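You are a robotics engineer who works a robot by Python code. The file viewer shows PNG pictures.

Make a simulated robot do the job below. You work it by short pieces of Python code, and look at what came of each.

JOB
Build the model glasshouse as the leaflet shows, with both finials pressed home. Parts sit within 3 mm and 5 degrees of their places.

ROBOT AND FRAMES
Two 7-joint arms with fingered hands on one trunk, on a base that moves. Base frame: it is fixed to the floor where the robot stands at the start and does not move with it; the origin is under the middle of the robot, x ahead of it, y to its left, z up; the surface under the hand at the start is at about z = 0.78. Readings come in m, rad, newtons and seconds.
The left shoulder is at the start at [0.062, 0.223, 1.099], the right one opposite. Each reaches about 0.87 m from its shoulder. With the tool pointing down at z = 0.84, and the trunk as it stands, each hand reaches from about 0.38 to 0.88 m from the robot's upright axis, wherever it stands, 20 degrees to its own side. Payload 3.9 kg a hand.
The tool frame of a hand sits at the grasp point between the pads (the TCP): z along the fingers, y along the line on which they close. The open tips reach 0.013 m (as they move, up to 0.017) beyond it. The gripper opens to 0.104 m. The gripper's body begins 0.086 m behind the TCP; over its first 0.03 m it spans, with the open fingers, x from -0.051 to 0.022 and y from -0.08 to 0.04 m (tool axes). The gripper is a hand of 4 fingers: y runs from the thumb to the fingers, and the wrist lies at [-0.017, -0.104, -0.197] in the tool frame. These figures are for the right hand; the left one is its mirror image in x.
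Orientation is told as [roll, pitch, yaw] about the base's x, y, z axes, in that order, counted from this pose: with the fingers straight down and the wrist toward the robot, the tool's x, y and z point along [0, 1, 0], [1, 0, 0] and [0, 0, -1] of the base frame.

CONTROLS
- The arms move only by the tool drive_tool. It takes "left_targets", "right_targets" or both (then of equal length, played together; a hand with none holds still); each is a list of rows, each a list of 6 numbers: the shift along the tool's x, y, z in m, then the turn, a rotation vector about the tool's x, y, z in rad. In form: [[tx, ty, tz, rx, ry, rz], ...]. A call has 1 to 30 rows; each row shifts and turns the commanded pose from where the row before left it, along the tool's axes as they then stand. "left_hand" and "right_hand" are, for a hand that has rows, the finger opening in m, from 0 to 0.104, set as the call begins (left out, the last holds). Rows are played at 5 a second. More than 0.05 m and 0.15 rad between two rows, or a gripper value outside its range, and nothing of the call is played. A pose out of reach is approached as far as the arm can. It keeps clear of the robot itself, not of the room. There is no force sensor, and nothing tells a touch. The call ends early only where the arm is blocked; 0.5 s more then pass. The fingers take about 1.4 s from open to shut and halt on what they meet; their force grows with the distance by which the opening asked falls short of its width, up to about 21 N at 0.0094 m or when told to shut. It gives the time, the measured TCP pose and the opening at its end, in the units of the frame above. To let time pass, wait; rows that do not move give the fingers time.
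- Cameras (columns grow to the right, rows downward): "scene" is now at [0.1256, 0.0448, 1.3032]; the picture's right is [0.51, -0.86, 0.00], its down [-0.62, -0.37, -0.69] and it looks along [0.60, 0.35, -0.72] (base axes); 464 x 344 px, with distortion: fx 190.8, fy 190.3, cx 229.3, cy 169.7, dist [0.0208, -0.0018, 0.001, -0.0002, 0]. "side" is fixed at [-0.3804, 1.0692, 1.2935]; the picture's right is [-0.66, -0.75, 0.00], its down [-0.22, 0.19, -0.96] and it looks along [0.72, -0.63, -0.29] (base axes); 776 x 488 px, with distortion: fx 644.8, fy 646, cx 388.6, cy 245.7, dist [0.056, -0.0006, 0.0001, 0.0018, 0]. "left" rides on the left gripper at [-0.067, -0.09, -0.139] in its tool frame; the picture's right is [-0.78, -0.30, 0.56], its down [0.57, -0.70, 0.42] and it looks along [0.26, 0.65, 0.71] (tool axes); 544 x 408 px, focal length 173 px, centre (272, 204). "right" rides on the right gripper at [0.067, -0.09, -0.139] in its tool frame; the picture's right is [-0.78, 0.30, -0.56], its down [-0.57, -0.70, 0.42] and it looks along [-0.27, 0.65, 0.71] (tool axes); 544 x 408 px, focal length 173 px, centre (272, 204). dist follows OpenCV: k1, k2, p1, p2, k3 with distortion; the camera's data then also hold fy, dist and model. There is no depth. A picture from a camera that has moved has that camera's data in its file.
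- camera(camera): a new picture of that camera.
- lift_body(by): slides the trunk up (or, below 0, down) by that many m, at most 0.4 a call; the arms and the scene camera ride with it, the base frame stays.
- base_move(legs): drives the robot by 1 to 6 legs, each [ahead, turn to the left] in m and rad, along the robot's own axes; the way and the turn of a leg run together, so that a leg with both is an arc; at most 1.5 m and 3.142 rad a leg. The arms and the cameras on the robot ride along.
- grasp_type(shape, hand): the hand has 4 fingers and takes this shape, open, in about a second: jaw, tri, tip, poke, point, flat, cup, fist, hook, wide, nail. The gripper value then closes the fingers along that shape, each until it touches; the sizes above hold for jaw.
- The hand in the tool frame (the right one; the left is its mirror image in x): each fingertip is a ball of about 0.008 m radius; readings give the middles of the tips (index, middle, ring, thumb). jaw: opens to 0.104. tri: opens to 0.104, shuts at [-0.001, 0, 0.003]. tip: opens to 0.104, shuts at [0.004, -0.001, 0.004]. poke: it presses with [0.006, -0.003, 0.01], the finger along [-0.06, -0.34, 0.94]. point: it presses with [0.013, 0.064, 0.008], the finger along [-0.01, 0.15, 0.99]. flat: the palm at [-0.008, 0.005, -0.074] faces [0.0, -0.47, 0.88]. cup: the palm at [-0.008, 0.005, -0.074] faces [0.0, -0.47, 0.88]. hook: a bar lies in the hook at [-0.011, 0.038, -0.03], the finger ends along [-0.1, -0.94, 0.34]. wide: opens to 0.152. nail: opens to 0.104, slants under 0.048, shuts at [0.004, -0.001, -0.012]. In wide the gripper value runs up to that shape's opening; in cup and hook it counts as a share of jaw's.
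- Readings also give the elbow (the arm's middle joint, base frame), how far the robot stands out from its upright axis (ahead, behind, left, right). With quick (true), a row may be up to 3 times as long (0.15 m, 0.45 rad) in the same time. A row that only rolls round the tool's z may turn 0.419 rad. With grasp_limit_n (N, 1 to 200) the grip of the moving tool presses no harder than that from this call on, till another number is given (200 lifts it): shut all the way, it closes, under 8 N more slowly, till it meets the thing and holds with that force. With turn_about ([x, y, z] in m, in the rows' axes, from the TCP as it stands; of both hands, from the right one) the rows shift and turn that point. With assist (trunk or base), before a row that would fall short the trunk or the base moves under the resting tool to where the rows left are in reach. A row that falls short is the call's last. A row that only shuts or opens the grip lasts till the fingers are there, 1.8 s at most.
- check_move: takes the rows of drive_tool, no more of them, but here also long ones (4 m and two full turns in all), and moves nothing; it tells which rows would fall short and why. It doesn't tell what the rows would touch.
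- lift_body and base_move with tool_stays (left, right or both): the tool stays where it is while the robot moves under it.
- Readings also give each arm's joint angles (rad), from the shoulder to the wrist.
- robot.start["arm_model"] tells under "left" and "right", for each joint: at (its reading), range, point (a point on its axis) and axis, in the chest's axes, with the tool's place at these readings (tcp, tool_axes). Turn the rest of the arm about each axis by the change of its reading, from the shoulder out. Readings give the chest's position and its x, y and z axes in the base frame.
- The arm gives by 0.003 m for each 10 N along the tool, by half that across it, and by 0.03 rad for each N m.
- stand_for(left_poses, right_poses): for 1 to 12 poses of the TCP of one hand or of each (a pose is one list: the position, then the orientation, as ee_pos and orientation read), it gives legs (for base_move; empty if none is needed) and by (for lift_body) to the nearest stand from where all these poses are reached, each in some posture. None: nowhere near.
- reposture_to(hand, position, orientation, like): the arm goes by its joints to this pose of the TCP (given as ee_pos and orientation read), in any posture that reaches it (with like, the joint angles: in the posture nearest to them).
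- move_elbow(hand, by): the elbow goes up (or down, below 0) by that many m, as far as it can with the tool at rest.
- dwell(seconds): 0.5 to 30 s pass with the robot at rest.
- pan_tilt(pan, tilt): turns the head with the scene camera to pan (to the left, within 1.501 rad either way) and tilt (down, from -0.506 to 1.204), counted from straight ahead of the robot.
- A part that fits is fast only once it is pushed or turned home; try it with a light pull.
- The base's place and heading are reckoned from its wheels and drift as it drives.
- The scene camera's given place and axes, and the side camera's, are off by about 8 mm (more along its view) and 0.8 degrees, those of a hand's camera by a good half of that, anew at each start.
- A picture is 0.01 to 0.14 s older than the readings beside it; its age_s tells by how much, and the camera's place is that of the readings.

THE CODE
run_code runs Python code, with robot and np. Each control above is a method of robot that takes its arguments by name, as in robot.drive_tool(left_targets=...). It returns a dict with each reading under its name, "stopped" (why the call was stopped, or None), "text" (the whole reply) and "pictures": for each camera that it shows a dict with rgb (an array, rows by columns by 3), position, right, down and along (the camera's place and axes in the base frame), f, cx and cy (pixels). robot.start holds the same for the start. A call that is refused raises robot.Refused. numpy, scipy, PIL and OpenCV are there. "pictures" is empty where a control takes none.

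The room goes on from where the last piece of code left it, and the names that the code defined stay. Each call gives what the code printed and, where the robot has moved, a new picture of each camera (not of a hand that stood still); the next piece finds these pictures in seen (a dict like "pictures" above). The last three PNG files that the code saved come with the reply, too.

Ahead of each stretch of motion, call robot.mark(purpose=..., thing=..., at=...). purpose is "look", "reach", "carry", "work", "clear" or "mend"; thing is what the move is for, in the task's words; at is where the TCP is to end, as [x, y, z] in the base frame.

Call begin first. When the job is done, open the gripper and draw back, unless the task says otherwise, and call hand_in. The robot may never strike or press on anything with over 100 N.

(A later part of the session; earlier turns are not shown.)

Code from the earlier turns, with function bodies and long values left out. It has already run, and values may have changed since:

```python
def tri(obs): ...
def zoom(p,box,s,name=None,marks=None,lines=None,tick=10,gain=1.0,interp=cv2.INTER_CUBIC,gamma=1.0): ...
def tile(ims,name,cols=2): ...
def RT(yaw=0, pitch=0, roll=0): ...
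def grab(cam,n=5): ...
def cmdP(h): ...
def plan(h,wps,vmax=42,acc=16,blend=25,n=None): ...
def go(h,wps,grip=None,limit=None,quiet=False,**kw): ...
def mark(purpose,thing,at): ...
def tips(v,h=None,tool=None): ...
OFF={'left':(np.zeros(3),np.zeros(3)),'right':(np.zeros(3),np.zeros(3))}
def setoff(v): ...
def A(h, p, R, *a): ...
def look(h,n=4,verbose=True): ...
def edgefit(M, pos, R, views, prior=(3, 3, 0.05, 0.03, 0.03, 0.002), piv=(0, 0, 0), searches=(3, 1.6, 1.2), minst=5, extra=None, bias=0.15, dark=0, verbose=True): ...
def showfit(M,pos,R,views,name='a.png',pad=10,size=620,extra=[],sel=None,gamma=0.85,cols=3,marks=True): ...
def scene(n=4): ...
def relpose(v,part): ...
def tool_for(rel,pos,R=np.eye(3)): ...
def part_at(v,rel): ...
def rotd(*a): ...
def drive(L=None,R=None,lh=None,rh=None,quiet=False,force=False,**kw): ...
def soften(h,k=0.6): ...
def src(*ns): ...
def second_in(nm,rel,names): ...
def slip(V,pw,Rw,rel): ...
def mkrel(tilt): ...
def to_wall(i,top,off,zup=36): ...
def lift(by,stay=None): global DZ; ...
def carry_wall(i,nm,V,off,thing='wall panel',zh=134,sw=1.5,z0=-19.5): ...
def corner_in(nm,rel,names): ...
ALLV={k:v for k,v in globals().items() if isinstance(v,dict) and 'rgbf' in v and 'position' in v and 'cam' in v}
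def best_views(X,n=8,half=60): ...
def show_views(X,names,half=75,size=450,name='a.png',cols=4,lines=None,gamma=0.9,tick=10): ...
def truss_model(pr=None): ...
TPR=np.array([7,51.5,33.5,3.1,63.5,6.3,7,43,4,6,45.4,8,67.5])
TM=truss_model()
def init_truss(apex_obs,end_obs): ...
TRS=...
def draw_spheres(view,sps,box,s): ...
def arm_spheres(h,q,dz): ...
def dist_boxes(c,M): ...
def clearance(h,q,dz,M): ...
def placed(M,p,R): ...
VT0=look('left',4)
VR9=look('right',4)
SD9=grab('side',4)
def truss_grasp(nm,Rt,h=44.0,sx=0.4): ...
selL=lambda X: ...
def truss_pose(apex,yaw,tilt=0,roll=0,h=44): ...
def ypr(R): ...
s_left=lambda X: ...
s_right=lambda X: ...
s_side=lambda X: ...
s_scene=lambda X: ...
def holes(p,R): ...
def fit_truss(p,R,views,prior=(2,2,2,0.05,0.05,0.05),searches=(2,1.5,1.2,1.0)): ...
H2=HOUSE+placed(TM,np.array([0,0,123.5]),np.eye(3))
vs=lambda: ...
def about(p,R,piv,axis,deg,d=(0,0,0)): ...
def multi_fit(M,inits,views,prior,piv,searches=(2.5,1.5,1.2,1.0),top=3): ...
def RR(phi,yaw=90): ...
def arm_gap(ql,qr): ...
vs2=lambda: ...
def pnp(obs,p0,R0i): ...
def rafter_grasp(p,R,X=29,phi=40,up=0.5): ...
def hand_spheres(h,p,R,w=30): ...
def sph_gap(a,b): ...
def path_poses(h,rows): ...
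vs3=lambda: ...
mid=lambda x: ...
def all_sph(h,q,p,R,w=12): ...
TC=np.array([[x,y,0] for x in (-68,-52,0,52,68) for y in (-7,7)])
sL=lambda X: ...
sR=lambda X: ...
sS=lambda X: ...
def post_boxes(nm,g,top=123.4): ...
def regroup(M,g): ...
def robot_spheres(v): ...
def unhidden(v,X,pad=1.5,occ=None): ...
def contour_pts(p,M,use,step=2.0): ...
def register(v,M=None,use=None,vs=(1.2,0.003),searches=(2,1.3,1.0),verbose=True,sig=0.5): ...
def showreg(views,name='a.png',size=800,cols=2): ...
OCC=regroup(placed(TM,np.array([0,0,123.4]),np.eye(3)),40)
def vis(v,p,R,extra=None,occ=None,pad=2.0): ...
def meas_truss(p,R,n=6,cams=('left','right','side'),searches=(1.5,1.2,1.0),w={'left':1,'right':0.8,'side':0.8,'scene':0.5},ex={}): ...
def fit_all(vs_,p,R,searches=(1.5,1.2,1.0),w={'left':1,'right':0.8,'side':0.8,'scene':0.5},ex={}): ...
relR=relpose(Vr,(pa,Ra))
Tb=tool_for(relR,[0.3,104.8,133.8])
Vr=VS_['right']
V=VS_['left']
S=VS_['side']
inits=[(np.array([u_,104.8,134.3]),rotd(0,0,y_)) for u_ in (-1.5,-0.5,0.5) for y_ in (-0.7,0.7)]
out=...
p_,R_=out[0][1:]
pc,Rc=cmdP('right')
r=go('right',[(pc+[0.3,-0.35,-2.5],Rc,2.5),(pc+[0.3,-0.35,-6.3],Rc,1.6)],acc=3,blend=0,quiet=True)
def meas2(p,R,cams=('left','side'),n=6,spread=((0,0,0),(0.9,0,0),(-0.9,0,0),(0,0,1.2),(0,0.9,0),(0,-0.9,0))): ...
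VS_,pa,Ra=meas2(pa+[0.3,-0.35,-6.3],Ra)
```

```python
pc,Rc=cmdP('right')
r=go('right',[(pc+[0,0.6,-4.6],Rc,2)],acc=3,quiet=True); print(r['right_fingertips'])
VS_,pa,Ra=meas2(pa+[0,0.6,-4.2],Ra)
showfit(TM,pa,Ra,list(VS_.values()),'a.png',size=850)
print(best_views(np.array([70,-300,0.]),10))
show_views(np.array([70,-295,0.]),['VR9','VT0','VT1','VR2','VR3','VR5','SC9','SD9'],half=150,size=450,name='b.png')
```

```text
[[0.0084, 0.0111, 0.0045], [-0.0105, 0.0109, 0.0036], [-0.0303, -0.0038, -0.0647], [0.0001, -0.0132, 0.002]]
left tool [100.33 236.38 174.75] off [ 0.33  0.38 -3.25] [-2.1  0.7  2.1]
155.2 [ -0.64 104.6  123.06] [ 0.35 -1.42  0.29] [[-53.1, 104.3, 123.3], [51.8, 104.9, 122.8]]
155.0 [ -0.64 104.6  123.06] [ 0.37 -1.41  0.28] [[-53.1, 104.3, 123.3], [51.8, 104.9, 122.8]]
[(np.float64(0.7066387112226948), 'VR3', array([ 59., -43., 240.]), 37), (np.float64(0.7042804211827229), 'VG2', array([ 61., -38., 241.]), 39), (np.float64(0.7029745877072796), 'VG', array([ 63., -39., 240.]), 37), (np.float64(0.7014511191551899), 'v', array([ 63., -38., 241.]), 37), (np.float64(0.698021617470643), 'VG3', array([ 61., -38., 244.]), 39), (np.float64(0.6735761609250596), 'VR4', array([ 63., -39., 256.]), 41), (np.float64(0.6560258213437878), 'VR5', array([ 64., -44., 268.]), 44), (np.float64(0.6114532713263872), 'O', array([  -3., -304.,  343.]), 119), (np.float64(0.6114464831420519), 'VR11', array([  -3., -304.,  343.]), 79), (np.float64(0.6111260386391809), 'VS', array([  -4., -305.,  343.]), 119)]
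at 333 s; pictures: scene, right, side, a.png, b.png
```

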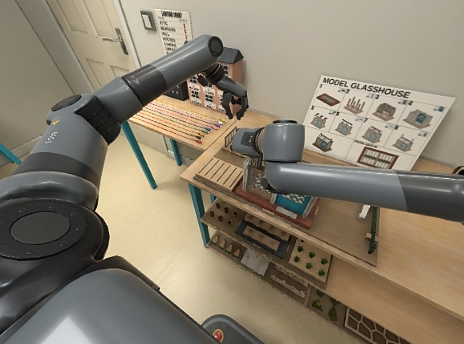

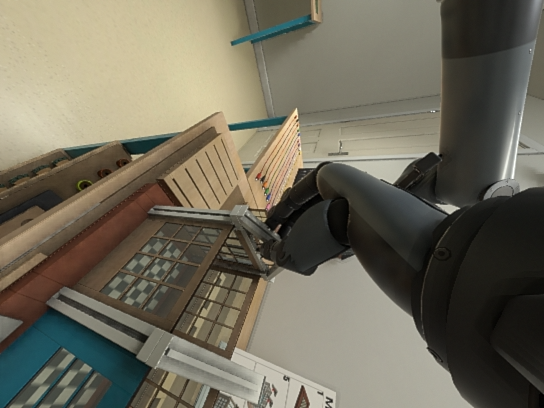

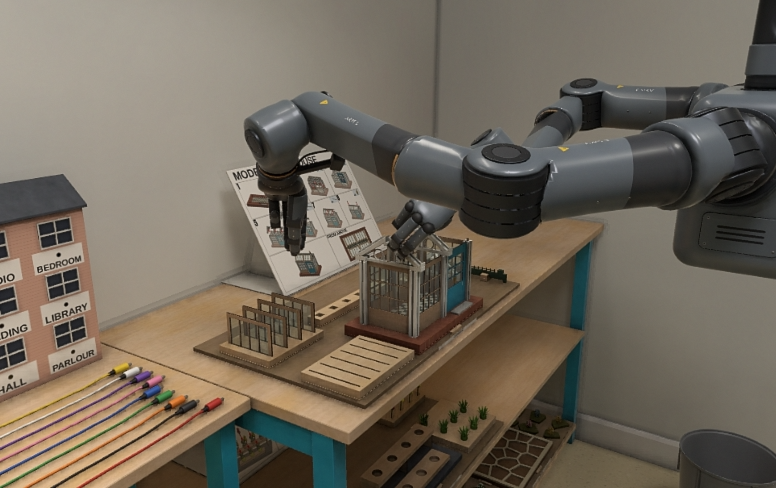

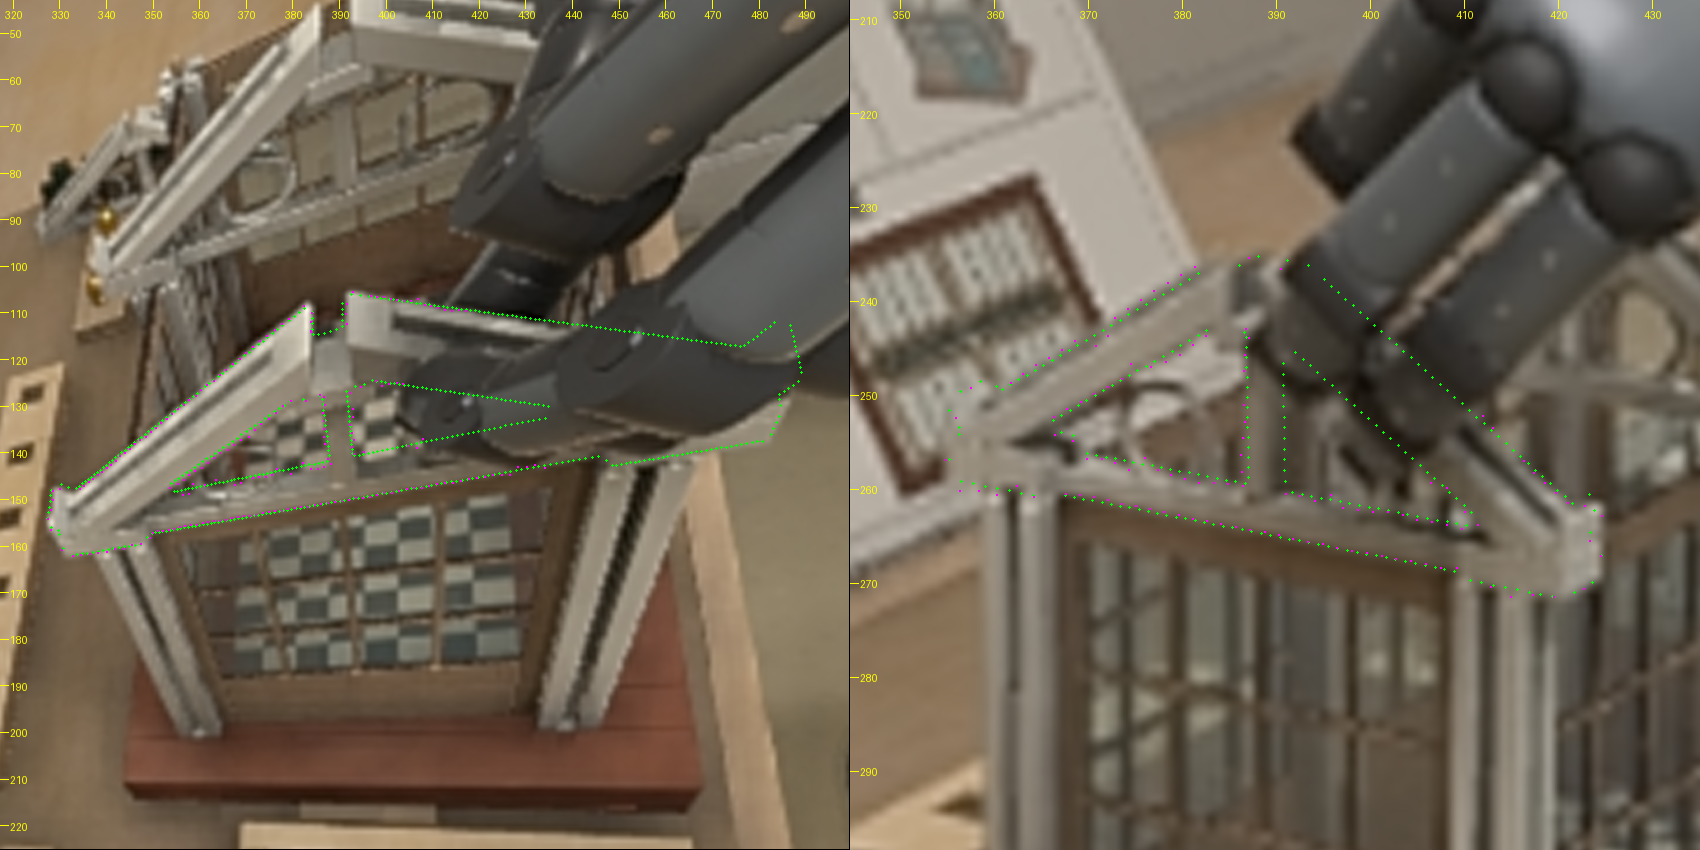

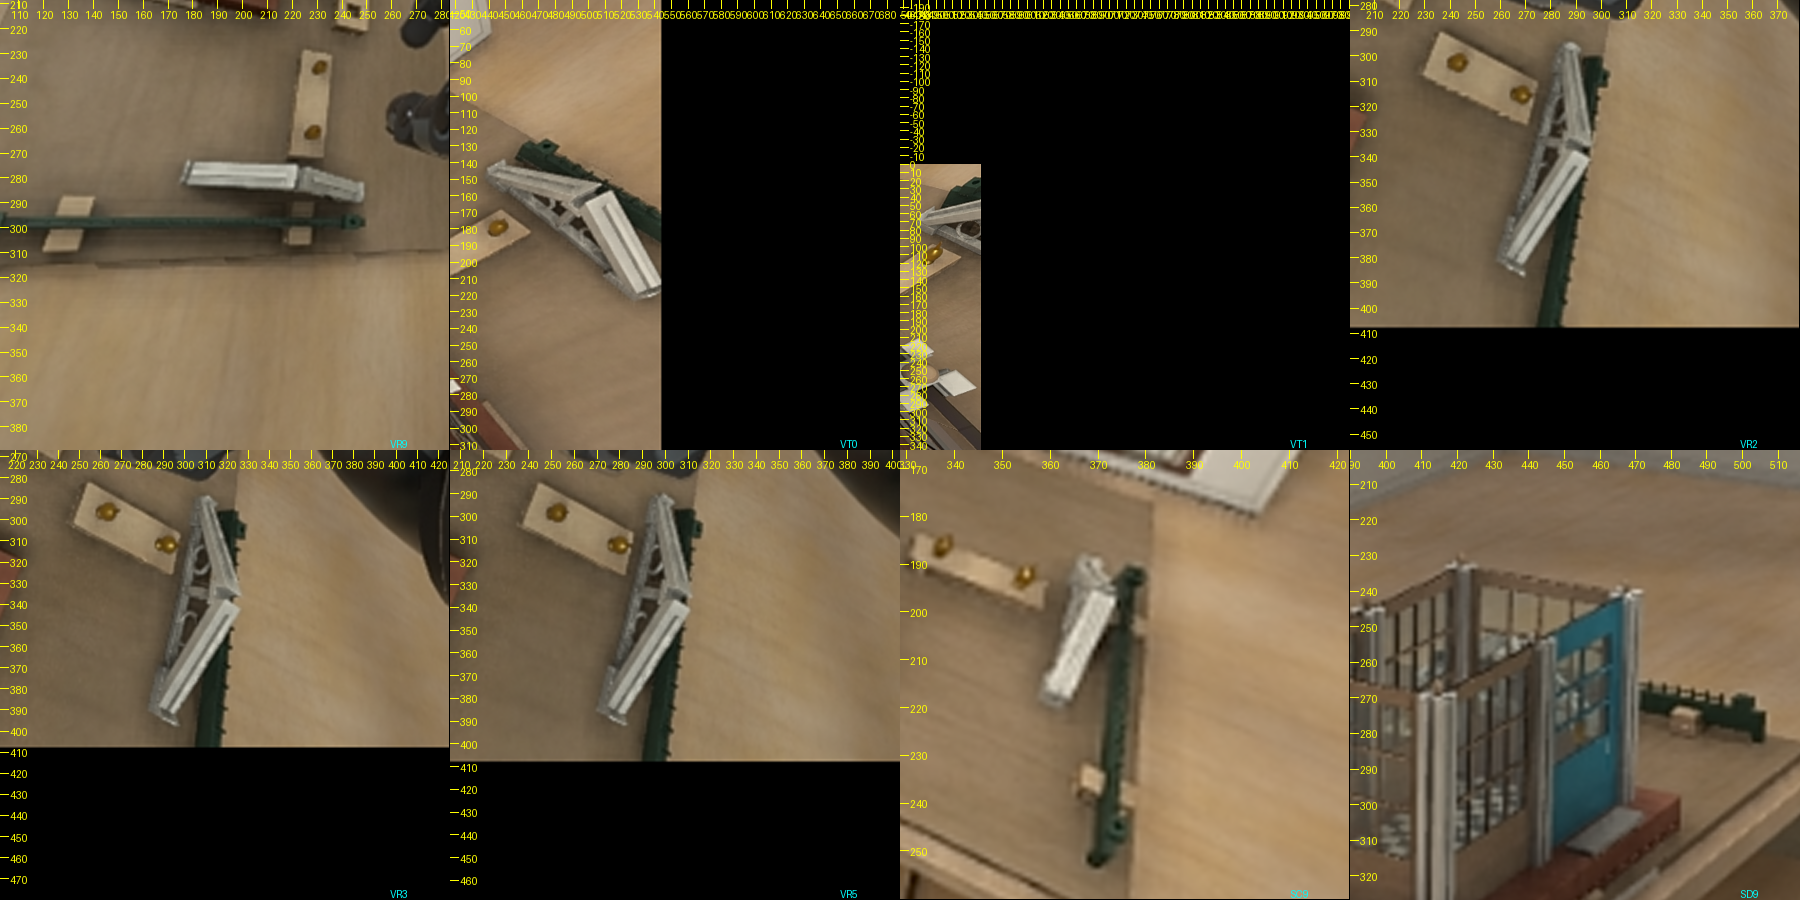

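```python
pc,Rc=cmdP('right'); mark('clear','truss',pc-22*Rc[:,2])
OCC=OCC+regroup(placed(TM,np.array([0,104.8,123.2]),np.eye(3)),42); H3=H2+placed(TM,np.array([0,104.8,123.2]),np.eye(3))
rows=[[0.]*6]*2+plan('right',[(pc-22*Rc[:,2],Rc)],vmax=11,acc=7)
r=drive(R=rows,rh=27,quiet=True)
OFF['right']=(np.array([0.7,0.8,0.0]),np.zeros(3))
G=truss_grasp('t3',RT(86.3,-3),h=42.0,sx=0.3); mark('reach','truss',G[0])
pc,Rc=cmdP('right')
W=[(pc-20*Rc[:,2]+[0,0,32],RR(34),28),(np.array([20,-90,228]),RR(10,88),40),A('right',G[0]+[0,0,130],G[1],38),A('right',G[0]+[0,0,22],G[1],22)]
rows=plan('right',W,blend=[18,60,45])
print(len(rows),min(min(dist_boxes(c,H3)-r_ for c,r_ in hand_spheres('right',*b,27)) for b in path_poses('right',rows)))
r=drive(R=rows,quiet=True)
Vr=look('right',6); ALLV['VR14']=Vr
p3,R3t=edgefit(TM,*TRS['t3'],[(Vr,vis(Vr,*TRS['t3']))],prior=(2,2,0.1,0.002,0.002,0.02),searches=(2.5,1.5,1.2,1.0))
showfit(TM,p3,R3t,[Vr],'a.png',size=800,pad=25)
VS_,pa,Ra=meas2(pa,np.eye(3)); showfit(TM,pa,Ra,list(VS_.values()),'b.png',size=800); ALLV.update(VO2=VS_['left'],SD15=VS_['side'])
```

```text
19 22.268171892147304
right n 0 rms 0.00 dv [0. 0. 0. 0. 0. 0.]
right tool [ 106.09 -266.91   43.55] off [ 0.1   0.15 -1.15] [-0.9  0.7  5. ]
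fit [ 106.83 -267.82  -22.79] rot deg [-0.    0.01 -2.63] sd [0.12 0.13 0.1 ] [0.11 0.11 0.15] [('right', 88, 0.11, -0.17)]
left tool [100.37 236.5  175.64] off [ 0.37  0.5  -2.36] [-1.4  1.1  1.4]
220.8 [  0.46 104.24 123.44] [ 0.28 -2.45 -0.5 ] [[-52.0, 104.0, 123.0], [52.9, 104.5, 123.9]]
220.8 [  0.46 104.25 123.43] [ 0.3  -2.47 -0.48] [[-52.0, 104.0, 123.0], [52.9, 104.5, 123.9]]
at 340 s; pictures: scene, right, side, a.png, b.png
```

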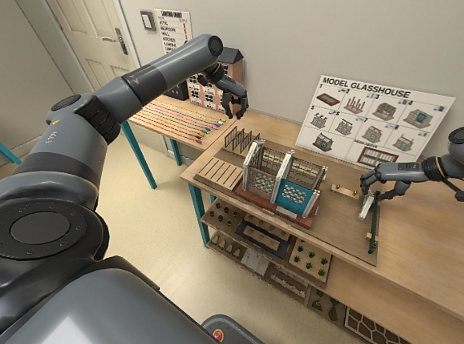

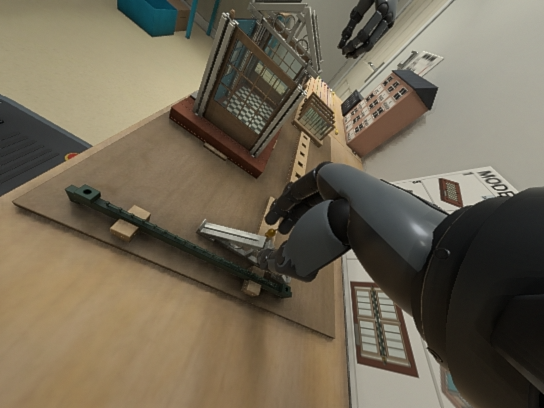

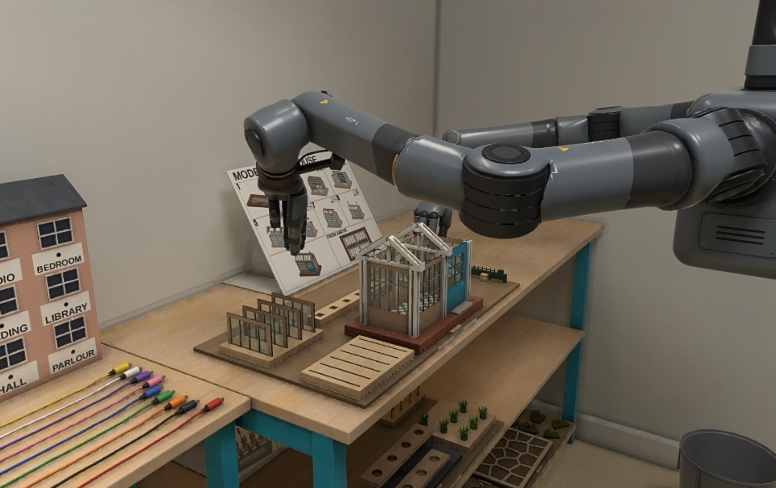

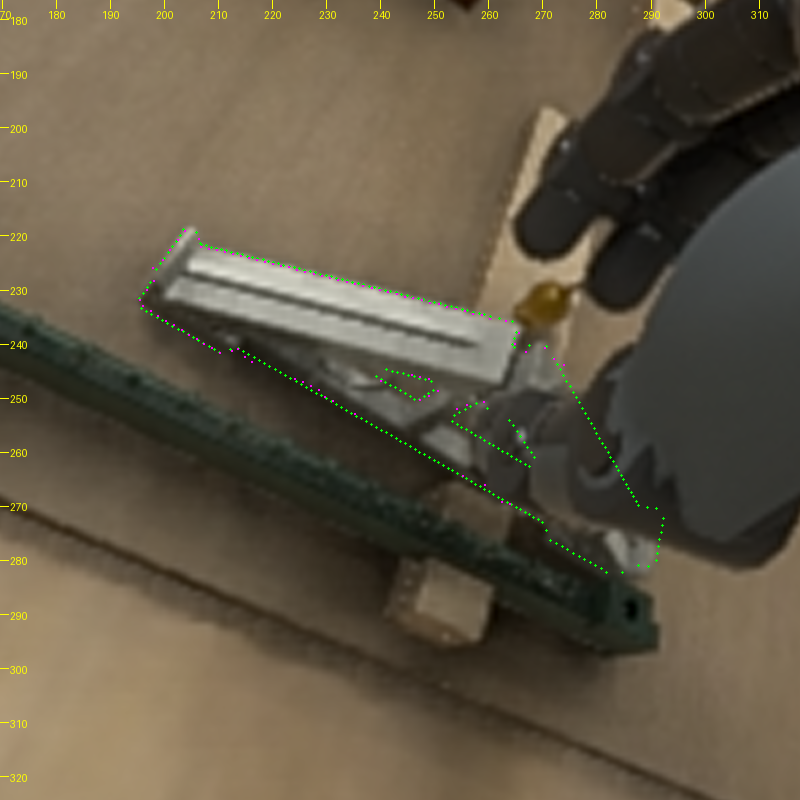

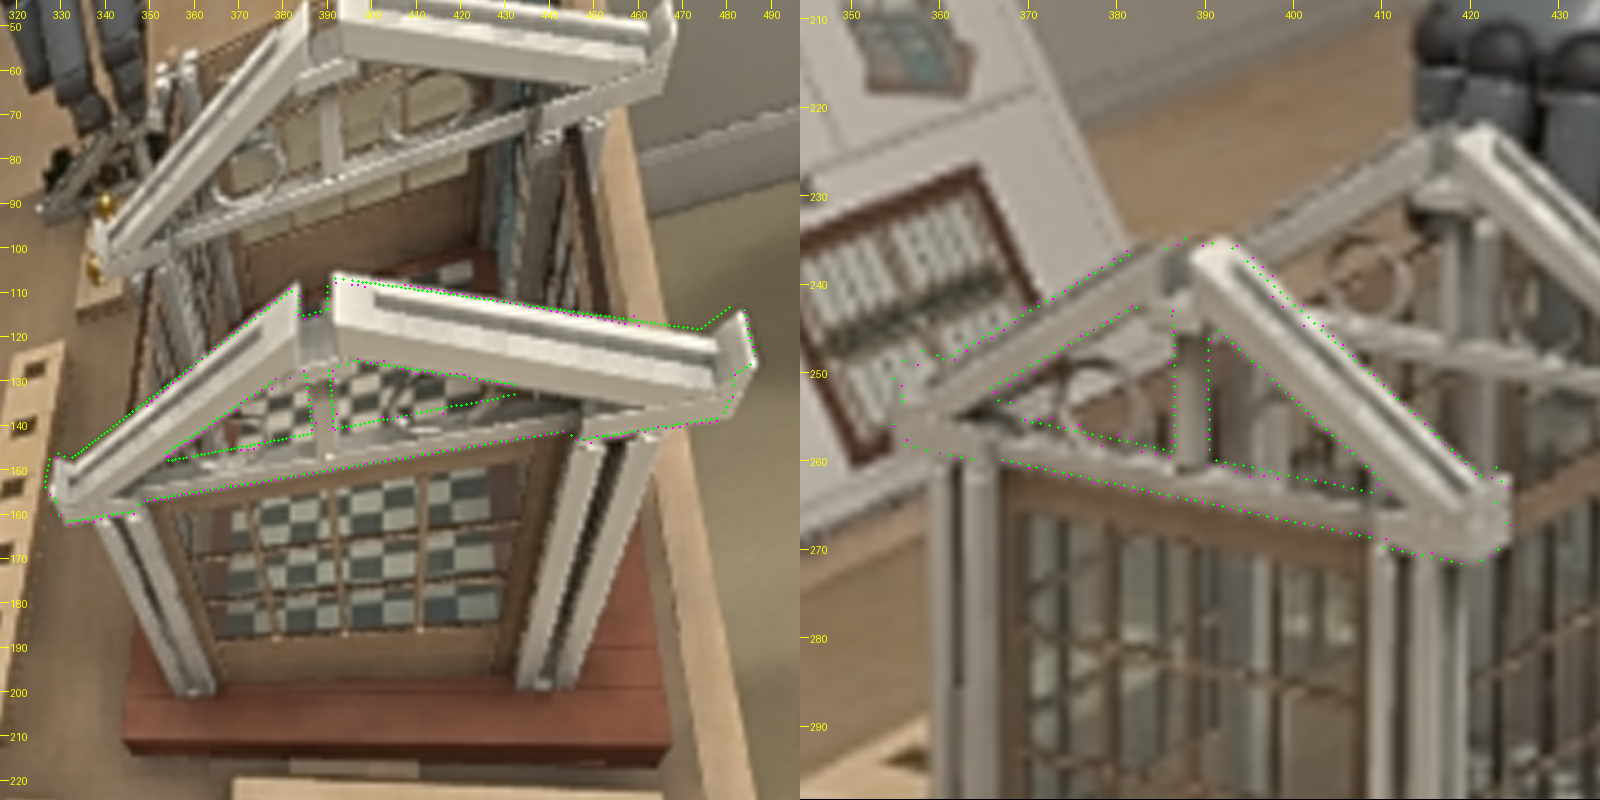

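```python
V=VS_['left'];S=VS_['side']
def prof_lines(p,R,y,pr=None):
    w,za,ang,s,xe,hl,tr,zs,wt,ht,xf,hf,xo=TPR if pr is None else pr; t=np.tan(np.radians(ang)); o=[]
    for sg in(1,-1):
        o.append(np.array([[0,y,zs],[sg*s,y,zs],[sg*s,y,za],[sg*xe,y,za-(xe-s)*t]])@R.T+p)
        o.append(np.array([[0,y,zs-3],[sg*(s+3),y,zs-3]])@R.T+p)
        o.append(np.array([[sg*(s+3),y,za-3*t-tr/np.cos(np.radians(ang))],[sg*50,y,za-(50-s)*t-tr/np.cos(np.radians(ang))]])@R.T+p)
        o.append(np.array([[sg*xf,y,0],[sg*xo,y,0],[sg*xo,y,hf]])@R.T+p)
    return o
p_=np.array([0.1,104.8,123.2]); R_=np.eye(3); pm=np.array([0.3,0,123.3])
L=prof_lines(p_,R_,7)+[(l,(255,0,0)) for l in prof_lines(p_,R_,-7)[::4]]+prof_lines(pm,R_,7)+[(l,(255,0,0)) for l in prof_lines(pm,R_,-7)[::4]]
tile([zoom(V,(355,35,425,145),10,lines=L,gamma=1.0),zoom(S,(370,212,435,272),14,lines=L,gamma=0.9)],'a.png',2)
```

```text
at 340 s; pictures: a.png
```

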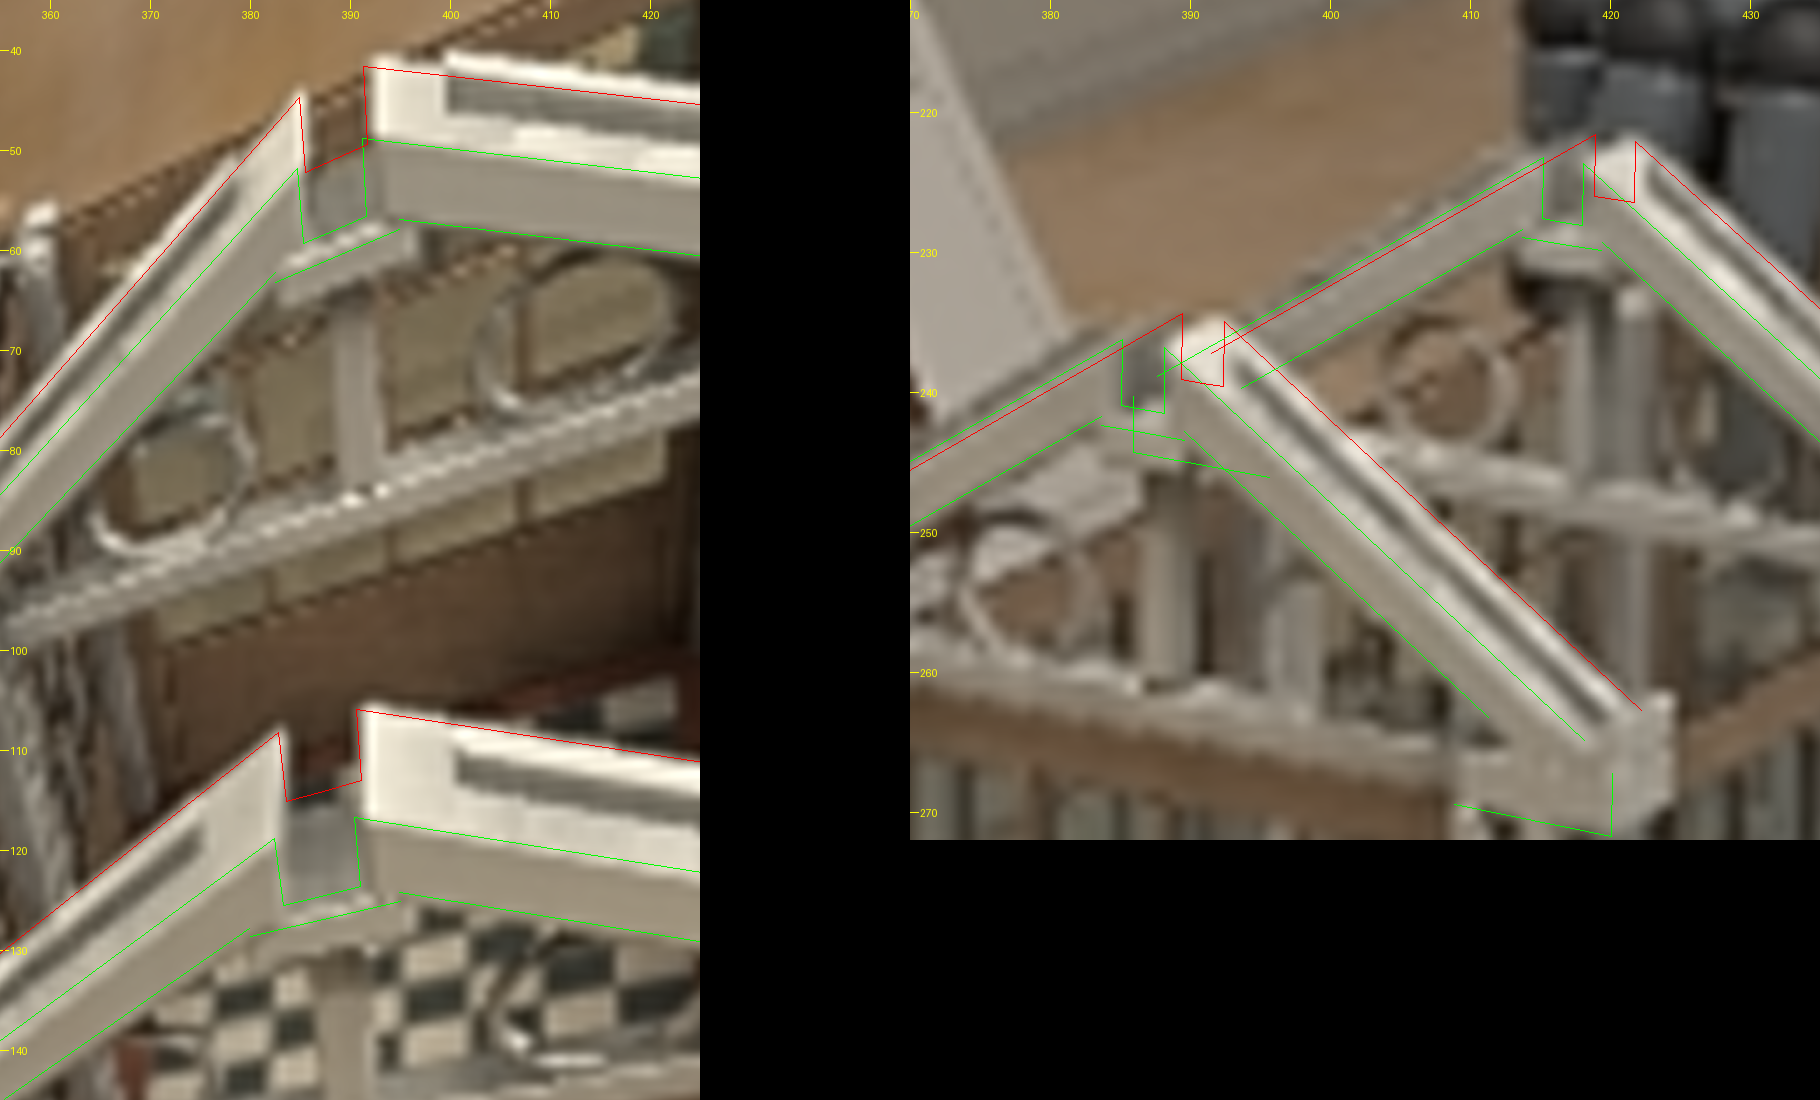

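```python
TPR[7]=40.0; TPR[3]=3.3; TM=truss_model(TPR)
tile([zoom(Vr,(55,170,155,250),9,gamma=0.55),zoom(Vr,(225,245,305,309),11.25,gamma=0.55)],'a.png',2)
tile([zoom(VR9,(72,275,152,320),11,gamma=0.55),zoom(VR9,(195,275,265,314),12.6,gamma=0.55),zoom(SD9,(462,252,517,292),12.4,gamma=0.6),zoom(VT0,(440,115,544,190),6.6,gamma=0.55)],'b.png',2)
```

```text
at 340 s; pictures: a.png, b.png
```

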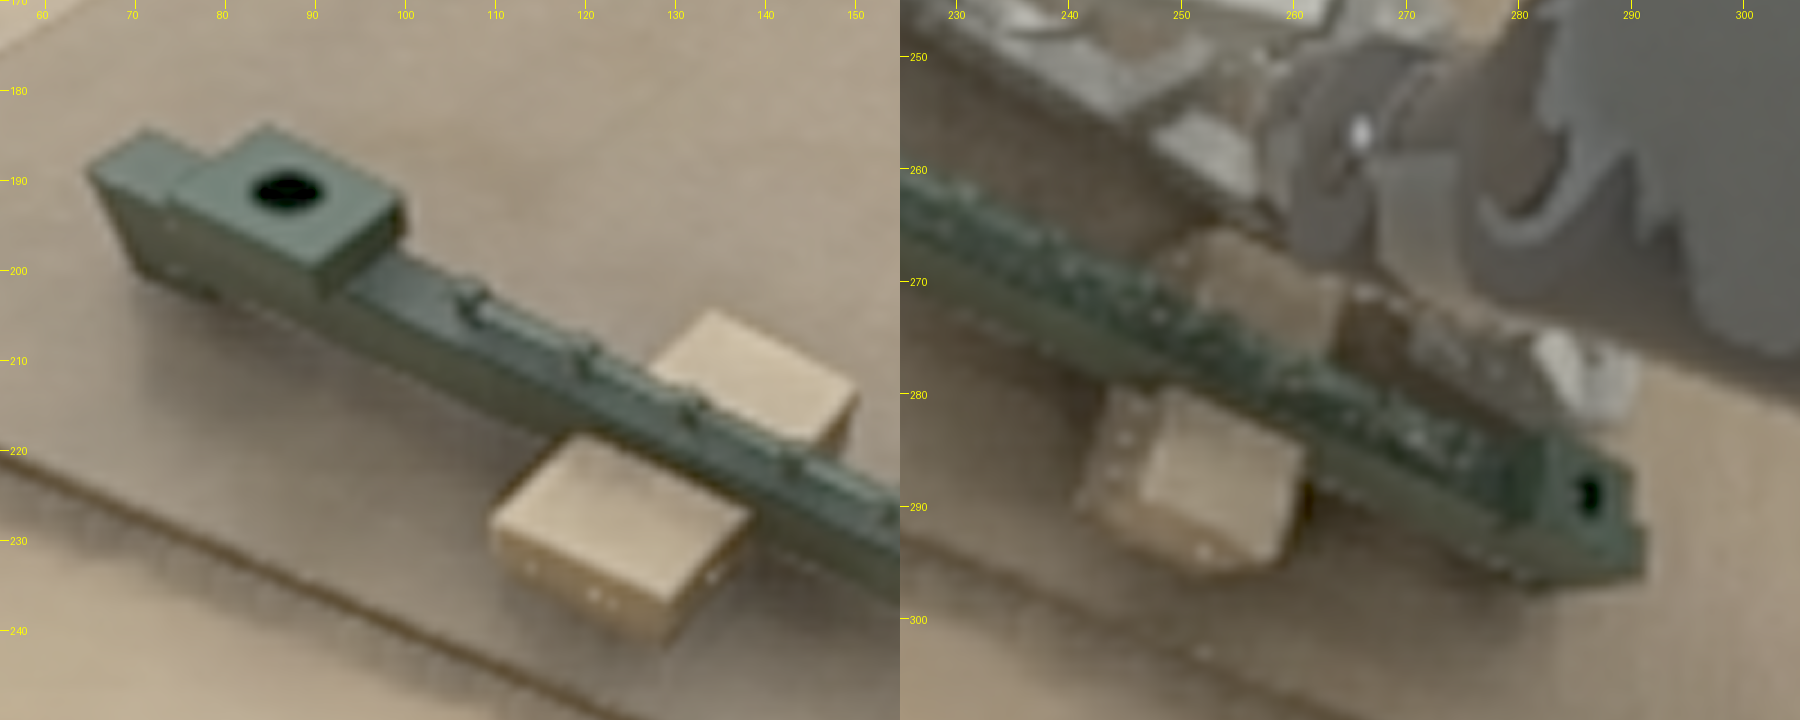

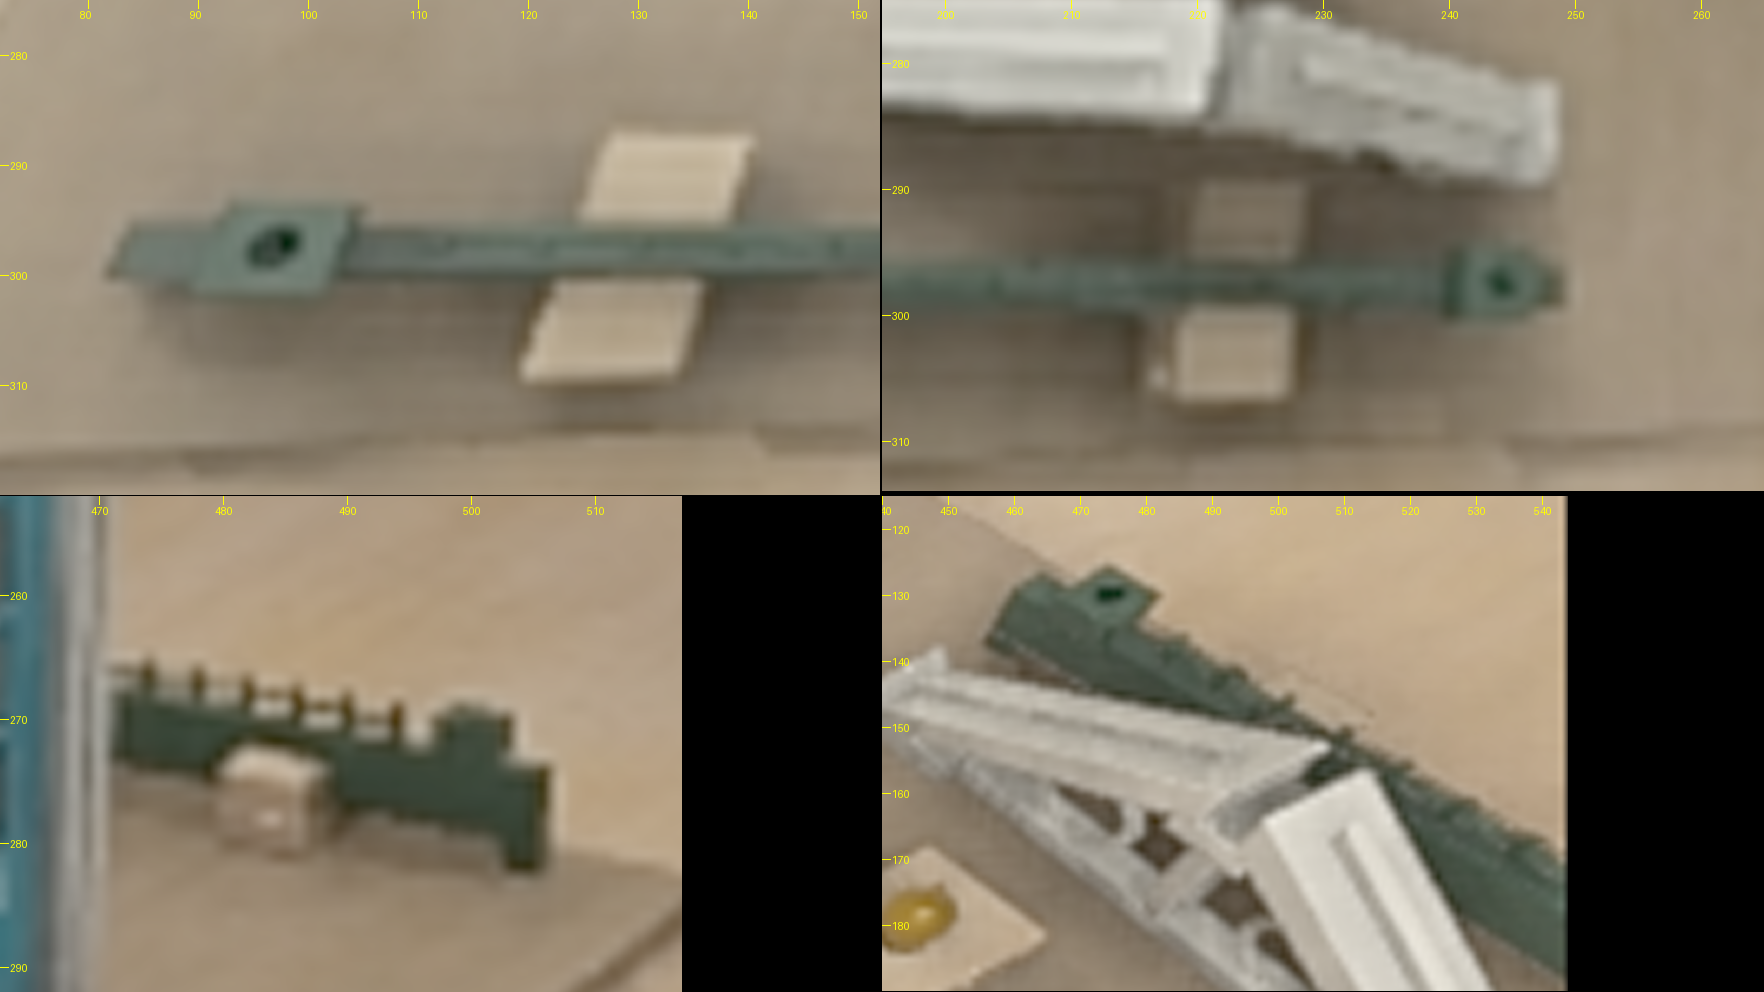

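```python
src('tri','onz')
VR14=Vr
hn=tri([(VR14,(86.9,191.2)),(VR9,(96.9,297.5))]); hf_=tri([(VR14,(286.2,289.0)),(VR9,(244.0,297.5)),(VT0,(474.4,129.8))])
print(hn,hf_)
print(tri([(VR14,(64.7,189)),(VR9,(81.5,300.2))]),tri([(VR14,(71.3,184.4)),(VR9,(83.6,295.3))]))
print(tri([(VR14,(109.4,227.4)),(VR9,(119.3,309.8))]),tri([(VR14,(134.2,204.4)),(VR9,(127.5,286.9))]))
```

```text
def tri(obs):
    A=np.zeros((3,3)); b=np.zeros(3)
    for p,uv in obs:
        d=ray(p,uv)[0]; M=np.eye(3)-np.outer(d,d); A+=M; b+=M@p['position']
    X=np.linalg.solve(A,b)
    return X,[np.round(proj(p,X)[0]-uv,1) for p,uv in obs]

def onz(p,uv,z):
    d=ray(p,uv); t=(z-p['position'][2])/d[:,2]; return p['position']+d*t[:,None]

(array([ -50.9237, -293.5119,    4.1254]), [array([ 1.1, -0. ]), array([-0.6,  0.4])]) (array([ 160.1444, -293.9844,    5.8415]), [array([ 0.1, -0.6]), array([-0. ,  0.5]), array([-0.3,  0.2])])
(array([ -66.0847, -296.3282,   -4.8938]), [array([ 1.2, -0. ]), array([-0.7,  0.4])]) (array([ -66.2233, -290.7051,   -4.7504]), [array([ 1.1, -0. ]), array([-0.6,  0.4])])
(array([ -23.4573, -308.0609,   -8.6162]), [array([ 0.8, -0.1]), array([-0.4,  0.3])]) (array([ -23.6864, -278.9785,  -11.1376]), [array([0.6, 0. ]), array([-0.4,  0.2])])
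at 340 s; pictures: none, as the robot has not moved
```

```python
TRS['t3']=(np.array([106.9,-267.4,-22.8]),rotd(0,0,-3.1))
GR=rafter_grasp(*TRS['t3'],X=19,phi=30,up=0.0); print(np.round(GR[0],1))
soften('right',0.6); mark('reach','truss',GR[0])
r=go('right',[A('right',GR[0]-14*GR[1][:,2]+[3,0,0],GR[1],24),A('right',*GR,8)],grip=24,blend=5,quiet=True)
Vr=look('right',6); ALLV['VR15']=Vr
p3,R3t=edgefit(TM,*TRS['t3'],[(Vr,vis(Vr,*TRS['t3']))],prior=(2,2,0.6,0.004,0.004,0.02),searches=(2.5,1.5,1.2,1.0))
tt=(tips(Vr)-p3)@R3t; print(np.round(tt,1),np.round(tt[:,2]-mid(tt[:,0]),1))
showfit(TM,p3,R3t,[Vr],'a.png',size=800,pad=25)
```

```text
[  86.3 -266.3   16.8]
right n 0 rms 0.00 dv [0. 0. 0. 0. 0. 0.]
right tool [  87.45 -266.98   17.42] off [ 1.55 -0.92  0.1 ] [ 1.9 -3.1  0. ]
fit [ 106.97 -268.85  -22.81] rot deg [ 0.16 -0.05 -3.36] sd [0.39 0.26 0.39] [0.18 0.22 0.18] [('right', 98, 0.17, -0.28)]
[[-25.5  21.   32.3]
 [ -8.2  21.5  41.5]
 [-20.4  -5.8 101.8]
 [-18.3 -20.5  37.1]] [-0.1 -2.5 66.  -0.1]
at 342 s; pictures: scene, right, side, a.png
```

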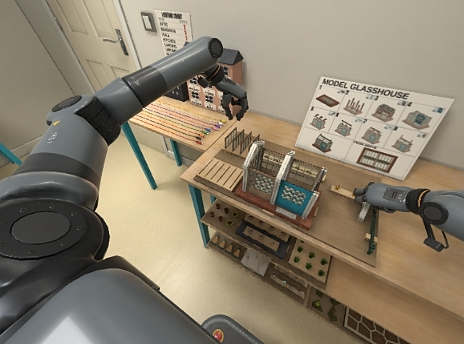

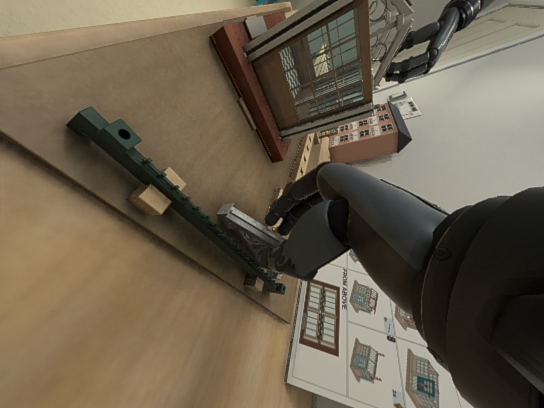

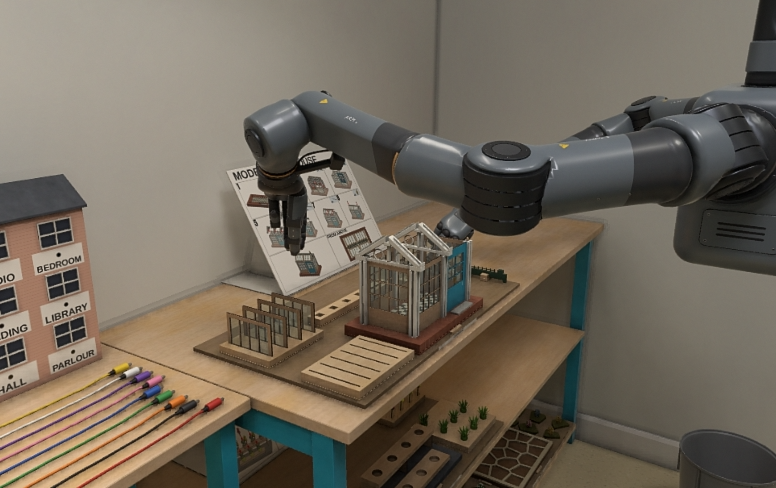

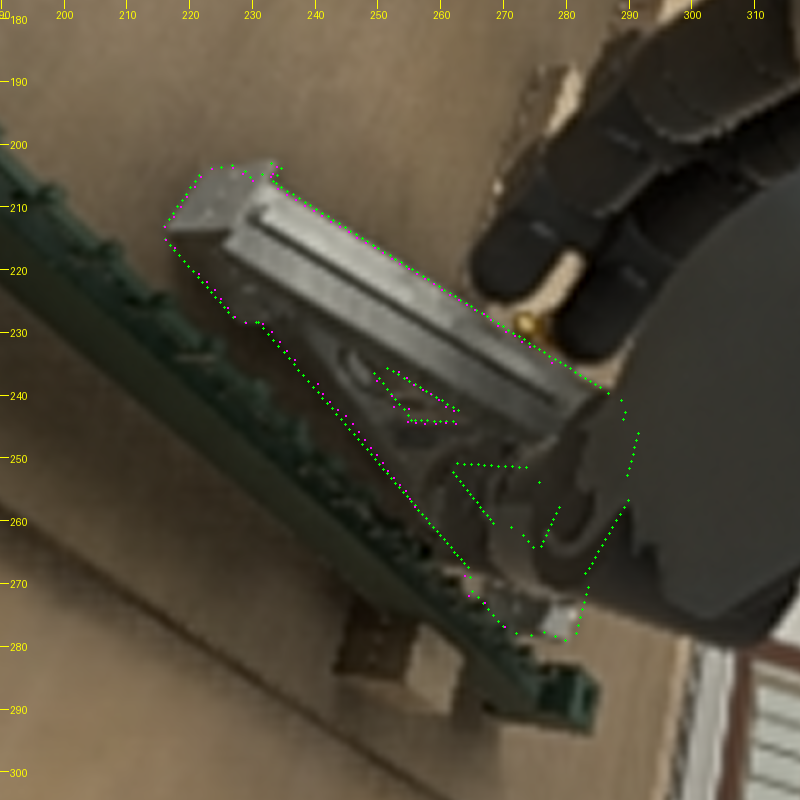

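```python
pc,Rc=cmdP('right')
rows=plan('right',[(pc+[-1.0,-0.2,-0.3],Rc)],n=2)+[[0.]*6]*2
r=drive(R=rows,rh=0,grasp_limit_n=18,quiet=True); print('grip',r['right_grip_width'],r['right_fingertips'])
Vr=look('right',6); C=scene(5)
p3,R3t=edgefit(TM,p3,R3t,[(Vr,vis(Vr,p3,R3t))],prior=(1.5,1.5,0.6,0.03,0.02,0.04),searches=(2.5,1.5,1.2,1.0),piv=(-19,0,37)); print(ypr(R3t))
tt=(tips(Vr)-p3)@R3t; print(np.round(tt,1),np.round(tt[:,2]-mid(tt[:,0]),1))
showfit(TM,p3,R3t,[Vr],'a.png',size=800,pad=25)
```

```text
grip 0.0077 [[0.0083, 0.0108, 0.0041], [-0.0112, 0.0104, 0.0039], [-0.0305, -0.0051, -0.063], [-0.0003, -0.0143, 0.0033]]
right n 0 rms 0.00 dv [0. 0. 0. 0. 0. 0.]
right tool [  86.91 -267.14   17.12] off [ 2.01 -0.88  0.1 ] [ 1.7 -5.4 -1.5]
fit [ 106.93 -270.07  -23.89] rot deg [ 1.29  2.07 -5.16] sd [0.42 0.39 0.51] [0.27 0.25 0.2 ] [('right', 98, 0.19, -0.07)]
[-5.18  1.2   2.13]
[[-26.8  12.5  32.1]
 [-10.5  12.8  42.7]
 [-29.6  -2.1 109.8]
 [-19.2 -12.3  37.8]] [ 0.5  0.3 80.1  1.2]
at 344 s; pictures: scene, right, side, a.png
```

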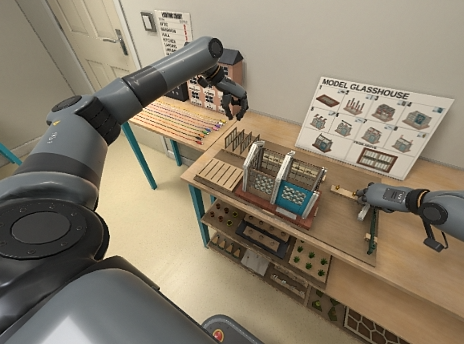

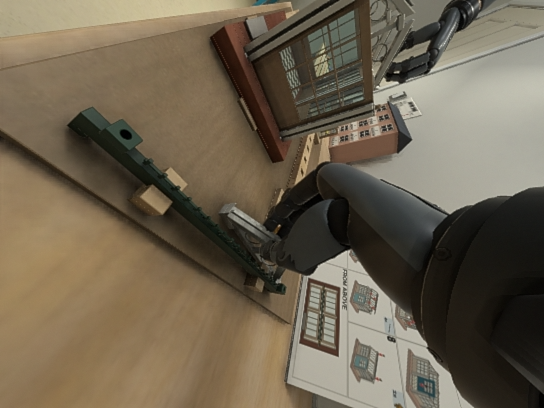

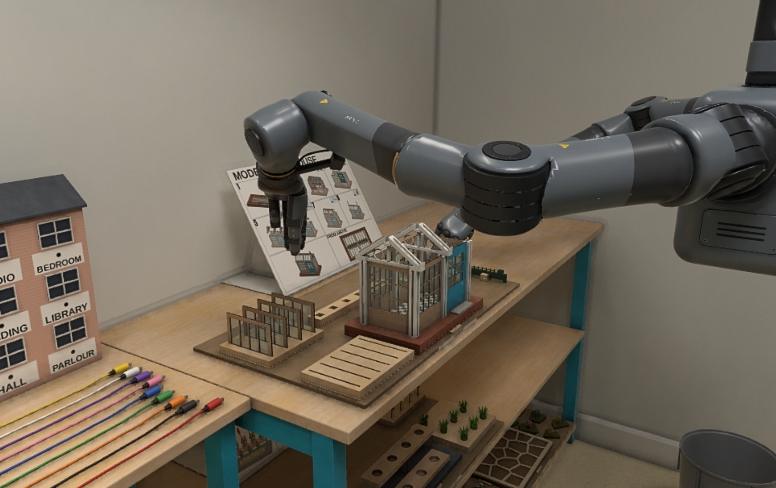

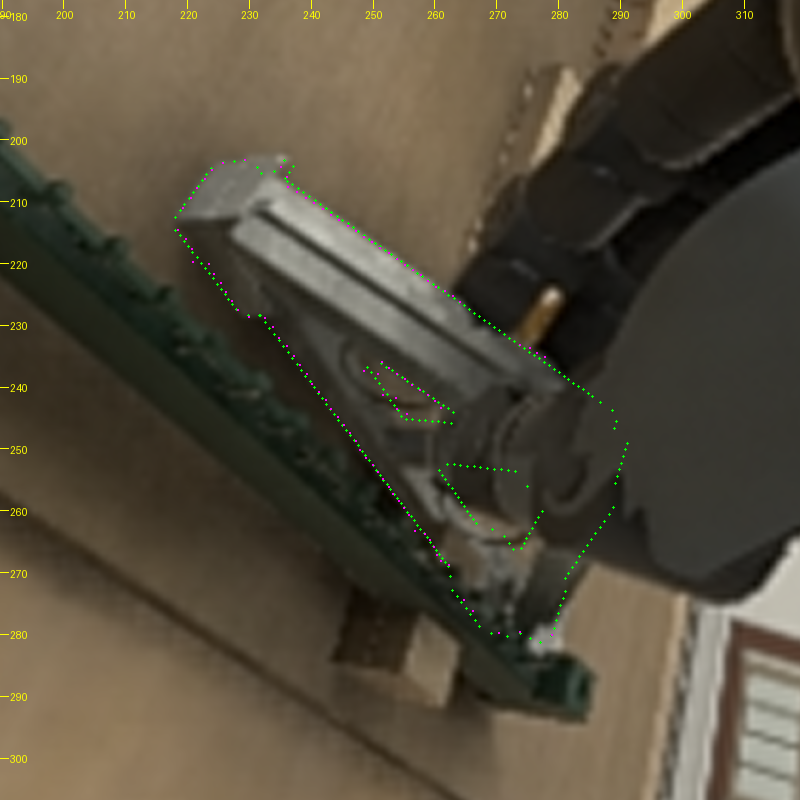

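```python
relR=relpose(Vr,(p3,R3t)); ALLV['VR16']=Vr
pc,Rc=cmdP('right'); OFF['right']=(np.array([1.3,0.3,0.5]),np.array([0.001,-0.001,0.]))
Tb=tool_for(relR,[0,-104.6,140]); mark('carry','truss',tool_for(relR,[0,-104.6,123.3])[0])
W=[(pc+[0,1,14],Rc,7),(pc+[-15,12,175],Rc,36),A('right',Tb[0]+[0,0,14],Tb[1],34),A('right',*Tb,9)]
rows=plan('right',W,blend=[0,30,10])
print(min(min(dist_boxes(c,H3)-r_ for c,r_ in hand_spheres('right',*b,10)) for b in path_poses('right',rows)),[round(min(dist_boxes(b[0]+b[1]@relR[0]+b[1]@relR[1]@c,H3) for c in TC)) for b in path_poses('right',rows)])
r=drive(R=rows,quiet=True); print(r['right_fingertips'])
V=look('left',6); Vr=look('right',6); S=grab('side',6); C=scene(6); print(len(C['ck']))
p_,R_=part_at(Vr,relR); print(np.round(p_,1),ypr(R_))
showfit(TM,p_,R_,[V,Vr,S,C],'a.png',size=700,cols=2,marks=False)
```

```text
40.00966285000265 [144, 143, 143, 141, 139, 136, 134, 118, 92, 67, 44, 25, 22, 15, 9]
[[0.0083, 0.0108, 0.0041], [-0.0112, 0.0104, 0.0039], [-0.0294, -0.0044, -0.0624], [-0.0003, -0.0143, 0.0033]]
left n 39 rms 0.20 dv [-0.7  0.8 -1.2 -0.2 -0.8 -0.5]
left tool [100.51 236.78 175.79] off [ 0.51  0.78 -2.21] [-1.2  1.2  1.4]
right n 19 rms 0.22 dv [ 1.6 -0.6 -0.2  0.9  1.8 -0.3]
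right tool [ -24.84 -102.57  180.67] off [-1.83  0.36  0.96] [ 7.3 -1.2  1.3]
46
[  -3.1 -104.3  140.5] [ 0.08  0.36 -0.01]
at 348 s; pictures: scene, right, side, a.png
```

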